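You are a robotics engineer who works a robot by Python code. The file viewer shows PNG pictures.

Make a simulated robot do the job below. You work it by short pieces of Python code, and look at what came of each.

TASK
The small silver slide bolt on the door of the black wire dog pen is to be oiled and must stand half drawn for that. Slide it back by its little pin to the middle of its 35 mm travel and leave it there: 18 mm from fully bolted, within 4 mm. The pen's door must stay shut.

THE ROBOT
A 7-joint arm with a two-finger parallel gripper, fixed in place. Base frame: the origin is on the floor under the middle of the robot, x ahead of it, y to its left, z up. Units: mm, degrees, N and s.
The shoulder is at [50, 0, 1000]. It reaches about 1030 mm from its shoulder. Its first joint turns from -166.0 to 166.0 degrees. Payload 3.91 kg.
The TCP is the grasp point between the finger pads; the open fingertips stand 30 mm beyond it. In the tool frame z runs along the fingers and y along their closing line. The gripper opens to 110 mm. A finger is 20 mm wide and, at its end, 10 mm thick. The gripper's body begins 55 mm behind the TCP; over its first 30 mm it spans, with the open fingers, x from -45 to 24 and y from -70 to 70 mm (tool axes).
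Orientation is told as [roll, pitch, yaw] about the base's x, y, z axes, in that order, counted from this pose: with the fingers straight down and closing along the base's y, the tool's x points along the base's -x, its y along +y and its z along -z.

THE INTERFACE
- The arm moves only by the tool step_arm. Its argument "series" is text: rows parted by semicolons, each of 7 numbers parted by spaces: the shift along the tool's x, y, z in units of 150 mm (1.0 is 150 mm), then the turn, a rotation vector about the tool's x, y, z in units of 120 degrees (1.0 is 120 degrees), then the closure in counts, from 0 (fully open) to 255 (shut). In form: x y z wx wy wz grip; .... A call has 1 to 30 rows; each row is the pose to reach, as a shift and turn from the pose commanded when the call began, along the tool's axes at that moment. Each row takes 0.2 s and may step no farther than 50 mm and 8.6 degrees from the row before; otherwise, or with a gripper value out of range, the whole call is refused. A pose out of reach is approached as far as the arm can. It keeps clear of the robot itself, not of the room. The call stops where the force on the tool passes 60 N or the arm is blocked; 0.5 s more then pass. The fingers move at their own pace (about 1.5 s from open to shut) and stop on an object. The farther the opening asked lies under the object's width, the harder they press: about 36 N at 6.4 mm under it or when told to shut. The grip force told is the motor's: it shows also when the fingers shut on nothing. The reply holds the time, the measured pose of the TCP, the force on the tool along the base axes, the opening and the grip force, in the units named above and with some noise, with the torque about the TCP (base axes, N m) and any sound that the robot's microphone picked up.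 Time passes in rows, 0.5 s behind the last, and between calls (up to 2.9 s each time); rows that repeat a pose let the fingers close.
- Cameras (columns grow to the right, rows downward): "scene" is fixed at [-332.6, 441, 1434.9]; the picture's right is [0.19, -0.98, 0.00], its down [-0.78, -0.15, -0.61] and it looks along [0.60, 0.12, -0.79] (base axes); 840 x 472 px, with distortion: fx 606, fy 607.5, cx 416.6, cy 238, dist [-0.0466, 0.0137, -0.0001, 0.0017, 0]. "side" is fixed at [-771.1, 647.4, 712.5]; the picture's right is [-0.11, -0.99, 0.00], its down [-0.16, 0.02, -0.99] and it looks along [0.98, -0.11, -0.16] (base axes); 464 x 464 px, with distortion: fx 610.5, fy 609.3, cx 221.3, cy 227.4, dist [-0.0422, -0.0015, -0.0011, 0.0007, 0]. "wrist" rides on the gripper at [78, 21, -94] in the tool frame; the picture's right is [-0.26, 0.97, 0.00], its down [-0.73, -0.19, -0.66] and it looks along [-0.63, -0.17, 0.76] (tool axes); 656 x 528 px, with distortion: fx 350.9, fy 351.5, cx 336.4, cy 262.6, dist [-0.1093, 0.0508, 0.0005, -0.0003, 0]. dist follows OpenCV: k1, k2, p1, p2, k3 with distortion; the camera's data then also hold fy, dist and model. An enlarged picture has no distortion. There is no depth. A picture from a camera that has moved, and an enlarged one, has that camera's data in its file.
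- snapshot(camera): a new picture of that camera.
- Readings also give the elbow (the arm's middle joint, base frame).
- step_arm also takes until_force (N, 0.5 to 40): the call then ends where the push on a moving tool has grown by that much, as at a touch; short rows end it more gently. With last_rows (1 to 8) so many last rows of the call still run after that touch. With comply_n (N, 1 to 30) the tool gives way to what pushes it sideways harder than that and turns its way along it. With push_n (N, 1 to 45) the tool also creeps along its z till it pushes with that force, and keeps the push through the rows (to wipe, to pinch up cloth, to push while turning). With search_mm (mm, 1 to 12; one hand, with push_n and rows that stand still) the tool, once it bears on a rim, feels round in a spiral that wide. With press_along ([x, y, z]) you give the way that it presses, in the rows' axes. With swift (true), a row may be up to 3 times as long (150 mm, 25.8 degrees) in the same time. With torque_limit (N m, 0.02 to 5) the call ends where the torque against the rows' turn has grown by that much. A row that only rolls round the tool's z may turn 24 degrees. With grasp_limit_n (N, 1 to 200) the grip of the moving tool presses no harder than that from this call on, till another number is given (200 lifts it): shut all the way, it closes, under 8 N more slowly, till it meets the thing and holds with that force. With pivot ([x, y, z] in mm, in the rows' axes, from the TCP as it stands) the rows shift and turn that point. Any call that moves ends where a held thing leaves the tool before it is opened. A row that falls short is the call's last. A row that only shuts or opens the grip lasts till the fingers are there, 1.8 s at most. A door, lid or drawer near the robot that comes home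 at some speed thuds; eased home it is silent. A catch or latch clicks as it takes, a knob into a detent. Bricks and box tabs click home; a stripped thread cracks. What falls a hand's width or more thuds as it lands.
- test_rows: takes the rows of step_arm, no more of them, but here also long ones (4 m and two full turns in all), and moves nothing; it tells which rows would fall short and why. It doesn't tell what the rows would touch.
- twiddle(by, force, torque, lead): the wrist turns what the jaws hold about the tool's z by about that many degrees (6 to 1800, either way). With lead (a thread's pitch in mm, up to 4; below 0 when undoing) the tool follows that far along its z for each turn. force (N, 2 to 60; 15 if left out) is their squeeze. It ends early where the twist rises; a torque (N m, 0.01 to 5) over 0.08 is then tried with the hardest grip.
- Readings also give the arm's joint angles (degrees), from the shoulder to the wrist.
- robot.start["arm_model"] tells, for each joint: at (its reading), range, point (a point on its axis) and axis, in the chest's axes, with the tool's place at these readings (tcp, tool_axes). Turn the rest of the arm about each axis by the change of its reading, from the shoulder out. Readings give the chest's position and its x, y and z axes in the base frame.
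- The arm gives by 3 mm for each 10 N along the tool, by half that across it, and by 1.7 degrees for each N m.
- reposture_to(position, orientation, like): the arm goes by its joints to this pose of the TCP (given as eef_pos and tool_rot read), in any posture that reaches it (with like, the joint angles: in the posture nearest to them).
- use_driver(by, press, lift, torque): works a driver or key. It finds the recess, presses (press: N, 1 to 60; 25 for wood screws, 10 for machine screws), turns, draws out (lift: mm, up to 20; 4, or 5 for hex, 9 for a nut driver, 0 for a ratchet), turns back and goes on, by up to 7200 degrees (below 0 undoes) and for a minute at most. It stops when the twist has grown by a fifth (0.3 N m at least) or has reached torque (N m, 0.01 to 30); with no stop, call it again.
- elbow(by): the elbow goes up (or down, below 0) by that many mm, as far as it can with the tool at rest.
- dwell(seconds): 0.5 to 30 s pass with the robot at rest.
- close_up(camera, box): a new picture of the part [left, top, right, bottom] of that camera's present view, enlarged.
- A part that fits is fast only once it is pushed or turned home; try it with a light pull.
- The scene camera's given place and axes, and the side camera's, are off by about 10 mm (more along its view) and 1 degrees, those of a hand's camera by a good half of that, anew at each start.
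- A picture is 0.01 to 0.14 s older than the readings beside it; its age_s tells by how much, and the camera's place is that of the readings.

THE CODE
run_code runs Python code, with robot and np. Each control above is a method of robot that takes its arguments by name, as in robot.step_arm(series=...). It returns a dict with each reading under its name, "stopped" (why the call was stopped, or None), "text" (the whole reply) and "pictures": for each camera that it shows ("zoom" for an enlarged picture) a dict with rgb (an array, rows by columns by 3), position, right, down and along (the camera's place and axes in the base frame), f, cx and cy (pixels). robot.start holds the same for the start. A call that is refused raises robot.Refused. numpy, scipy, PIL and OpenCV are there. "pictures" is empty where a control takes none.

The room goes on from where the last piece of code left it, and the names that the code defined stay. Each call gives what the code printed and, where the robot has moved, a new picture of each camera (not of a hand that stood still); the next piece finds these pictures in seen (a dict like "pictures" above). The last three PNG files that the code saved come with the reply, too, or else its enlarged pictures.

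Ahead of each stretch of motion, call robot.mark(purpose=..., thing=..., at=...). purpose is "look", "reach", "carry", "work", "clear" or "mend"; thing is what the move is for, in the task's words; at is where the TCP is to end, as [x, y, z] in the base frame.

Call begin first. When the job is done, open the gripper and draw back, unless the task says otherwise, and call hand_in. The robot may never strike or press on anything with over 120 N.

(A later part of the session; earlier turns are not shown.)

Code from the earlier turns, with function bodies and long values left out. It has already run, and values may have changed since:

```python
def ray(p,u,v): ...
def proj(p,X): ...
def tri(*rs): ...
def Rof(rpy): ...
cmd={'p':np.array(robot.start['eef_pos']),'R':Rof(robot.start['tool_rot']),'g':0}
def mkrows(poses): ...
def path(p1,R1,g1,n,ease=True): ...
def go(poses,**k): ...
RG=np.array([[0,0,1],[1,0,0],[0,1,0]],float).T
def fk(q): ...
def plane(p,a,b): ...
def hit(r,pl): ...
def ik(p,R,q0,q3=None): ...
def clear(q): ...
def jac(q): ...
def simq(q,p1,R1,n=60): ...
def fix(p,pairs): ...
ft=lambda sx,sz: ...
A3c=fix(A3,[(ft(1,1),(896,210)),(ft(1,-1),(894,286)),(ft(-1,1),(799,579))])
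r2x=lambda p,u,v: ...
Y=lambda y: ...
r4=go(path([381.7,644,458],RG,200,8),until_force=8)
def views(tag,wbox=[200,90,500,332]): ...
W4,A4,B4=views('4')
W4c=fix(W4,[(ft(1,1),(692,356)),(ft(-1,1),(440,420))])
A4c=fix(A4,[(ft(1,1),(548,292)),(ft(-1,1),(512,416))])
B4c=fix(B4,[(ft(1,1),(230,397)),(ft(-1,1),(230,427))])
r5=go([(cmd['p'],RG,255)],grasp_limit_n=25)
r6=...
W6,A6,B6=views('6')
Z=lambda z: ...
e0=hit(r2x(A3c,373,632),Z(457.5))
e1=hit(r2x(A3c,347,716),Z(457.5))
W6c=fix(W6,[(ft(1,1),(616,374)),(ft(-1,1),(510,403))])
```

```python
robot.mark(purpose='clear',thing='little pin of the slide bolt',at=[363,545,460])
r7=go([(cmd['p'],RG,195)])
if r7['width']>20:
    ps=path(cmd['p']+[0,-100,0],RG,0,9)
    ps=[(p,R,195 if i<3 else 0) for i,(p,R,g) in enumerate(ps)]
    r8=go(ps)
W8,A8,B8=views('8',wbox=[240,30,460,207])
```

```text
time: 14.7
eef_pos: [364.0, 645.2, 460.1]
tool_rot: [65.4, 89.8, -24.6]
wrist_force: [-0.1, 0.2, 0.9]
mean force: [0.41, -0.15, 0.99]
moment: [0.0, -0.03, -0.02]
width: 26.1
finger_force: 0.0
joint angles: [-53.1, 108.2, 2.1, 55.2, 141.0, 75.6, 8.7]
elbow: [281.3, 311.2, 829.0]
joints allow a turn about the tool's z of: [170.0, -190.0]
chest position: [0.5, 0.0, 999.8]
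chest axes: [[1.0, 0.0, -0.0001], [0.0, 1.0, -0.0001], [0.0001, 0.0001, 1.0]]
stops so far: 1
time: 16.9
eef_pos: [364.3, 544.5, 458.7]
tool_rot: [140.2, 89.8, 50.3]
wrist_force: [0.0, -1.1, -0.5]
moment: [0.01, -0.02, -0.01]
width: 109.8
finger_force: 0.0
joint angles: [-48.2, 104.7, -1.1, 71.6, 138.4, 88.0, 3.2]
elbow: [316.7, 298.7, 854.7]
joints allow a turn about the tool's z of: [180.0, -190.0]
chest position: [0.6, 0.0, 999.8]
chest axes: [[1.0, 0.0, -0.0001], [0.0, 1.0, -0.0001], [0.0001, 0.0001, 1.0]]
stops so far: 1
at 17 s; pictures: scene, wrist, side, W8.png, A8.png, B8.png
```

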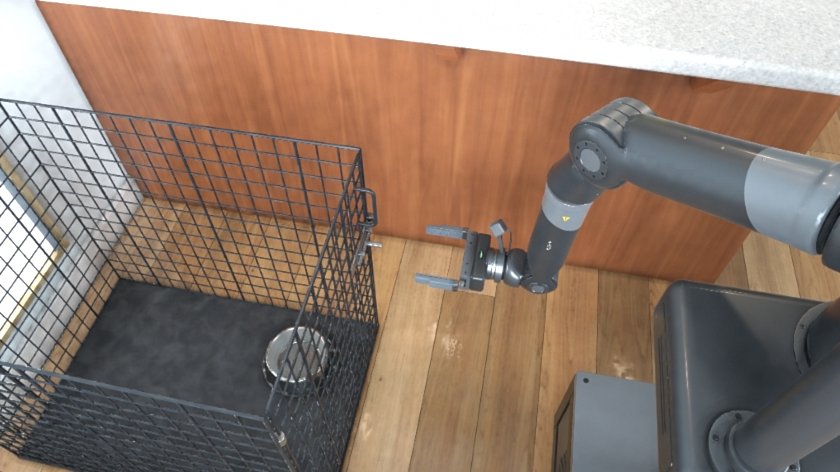

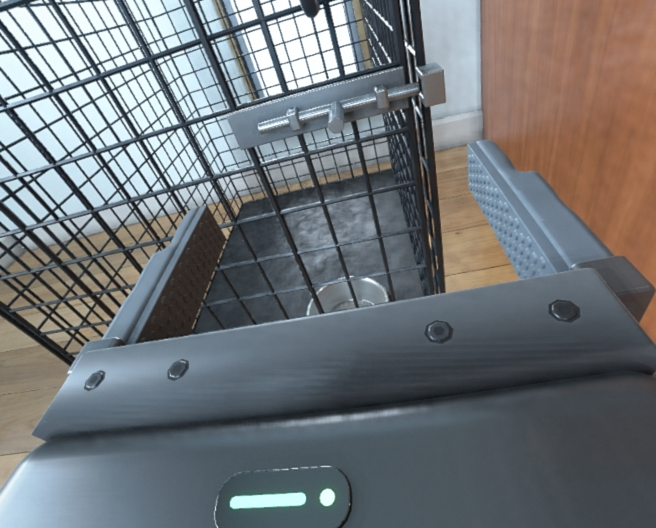

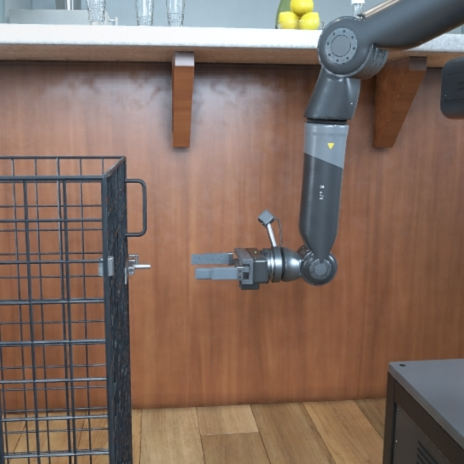

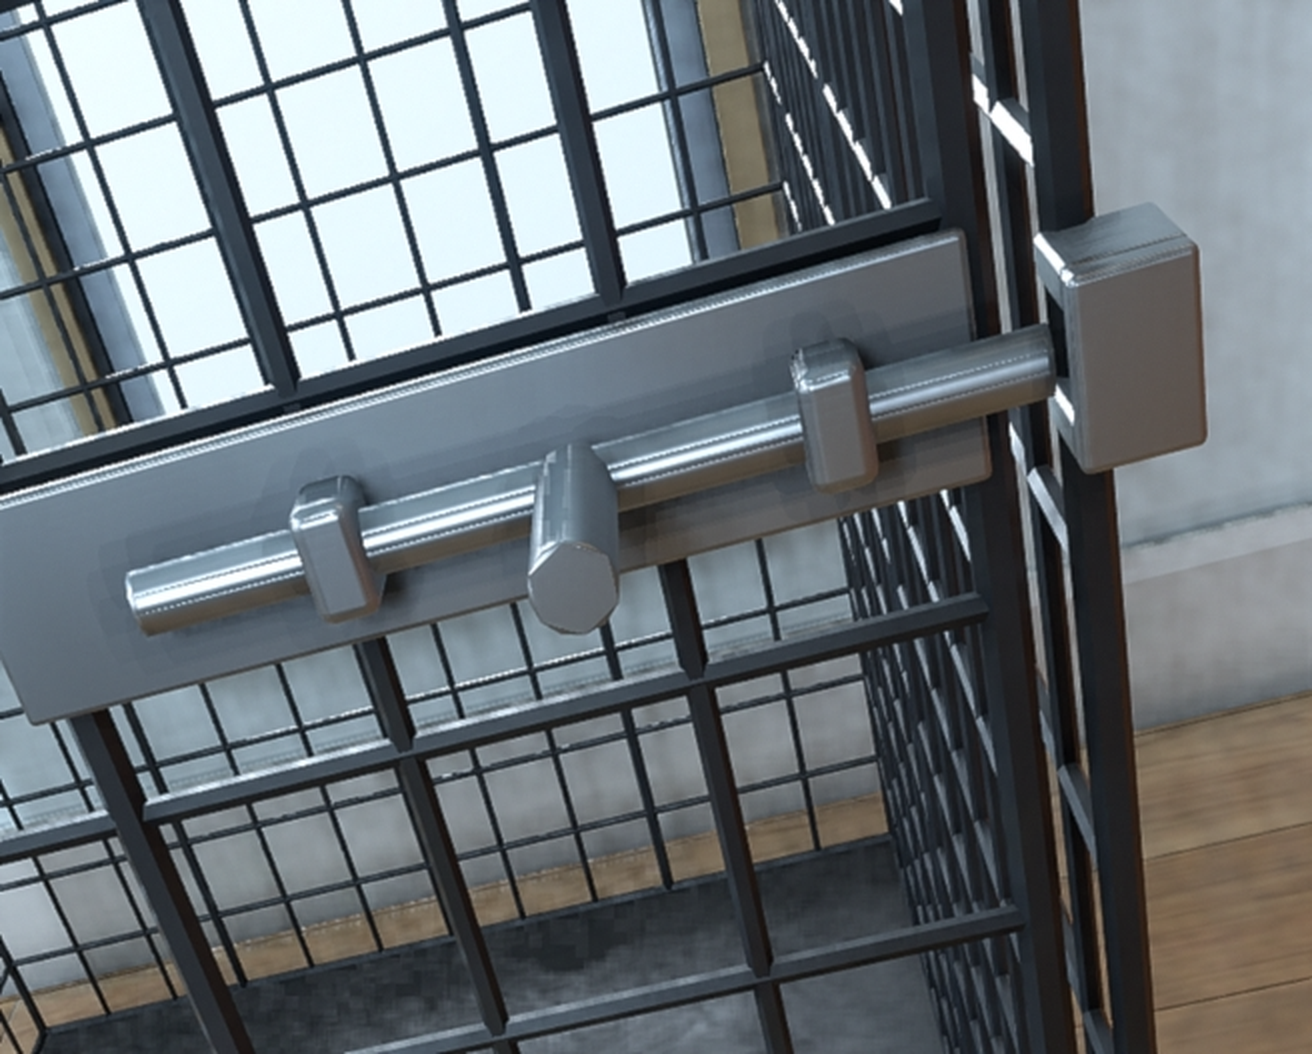

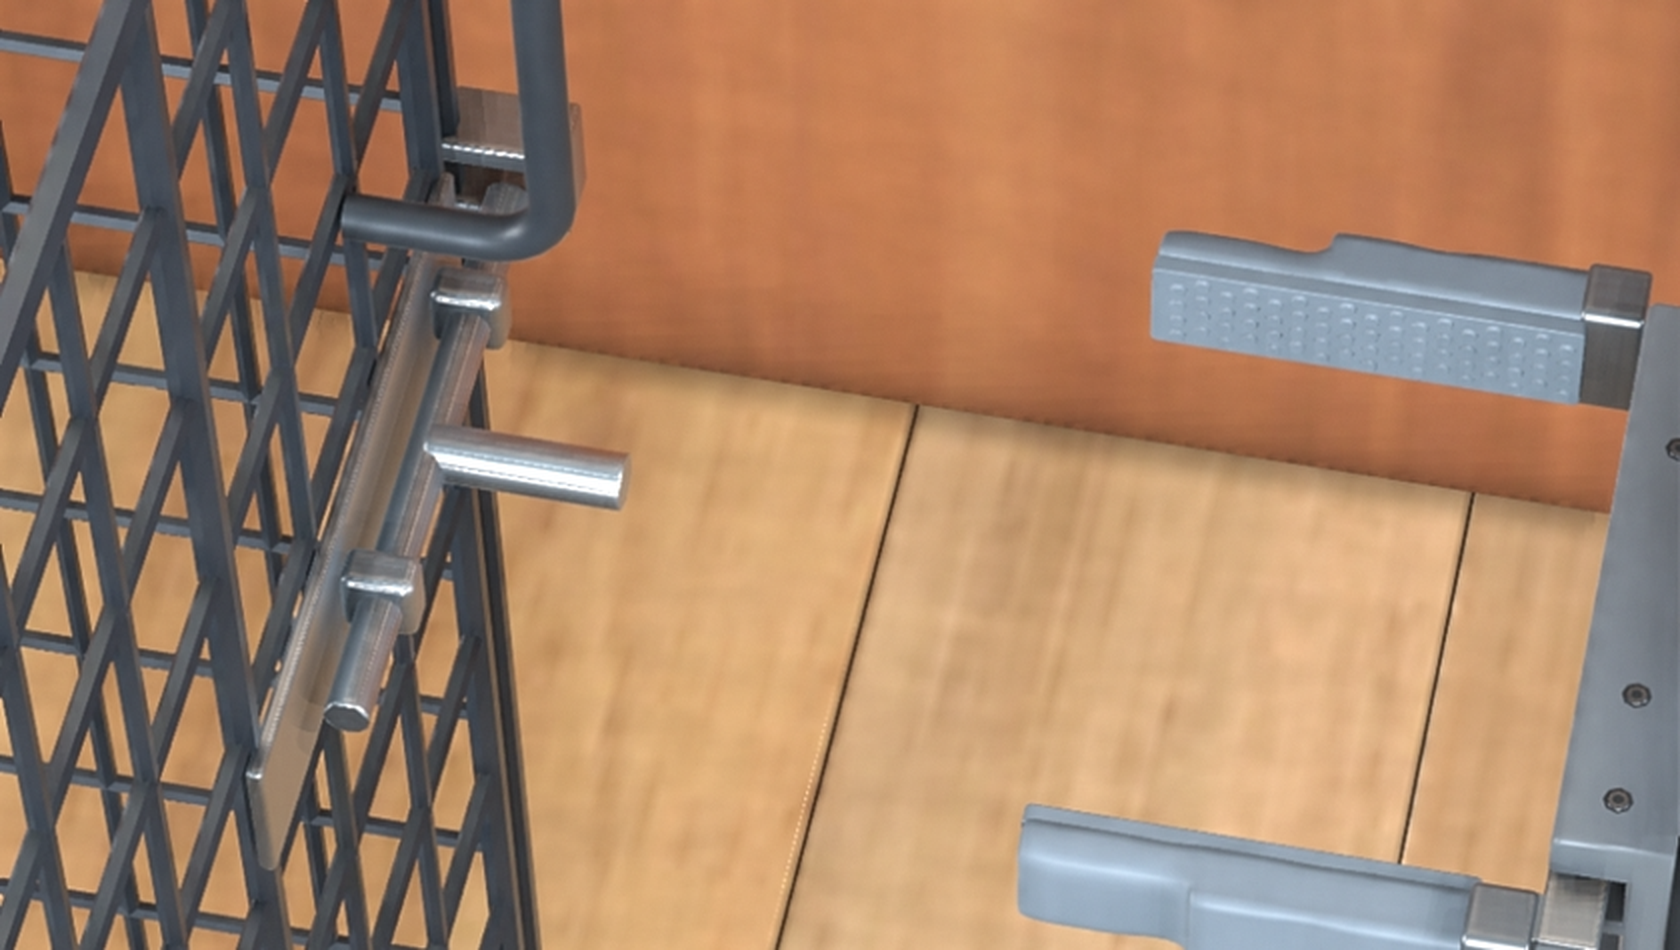

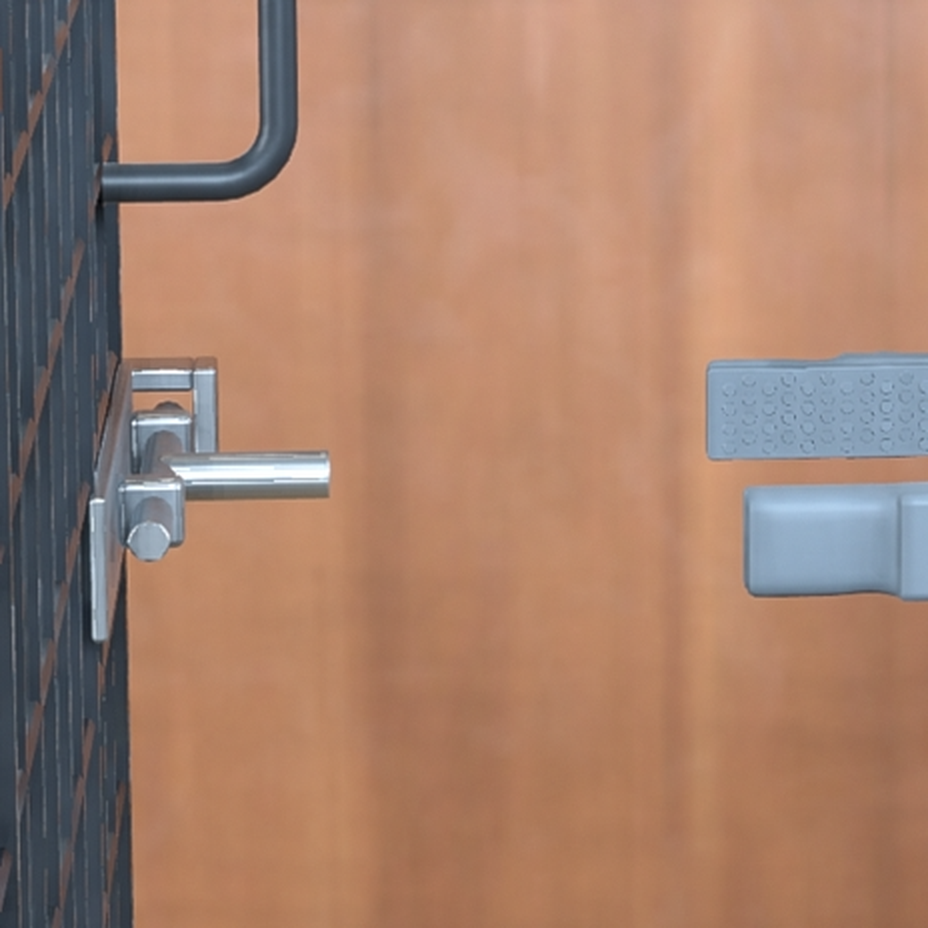

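Request:
hand_in()

```text
Handed in.
```

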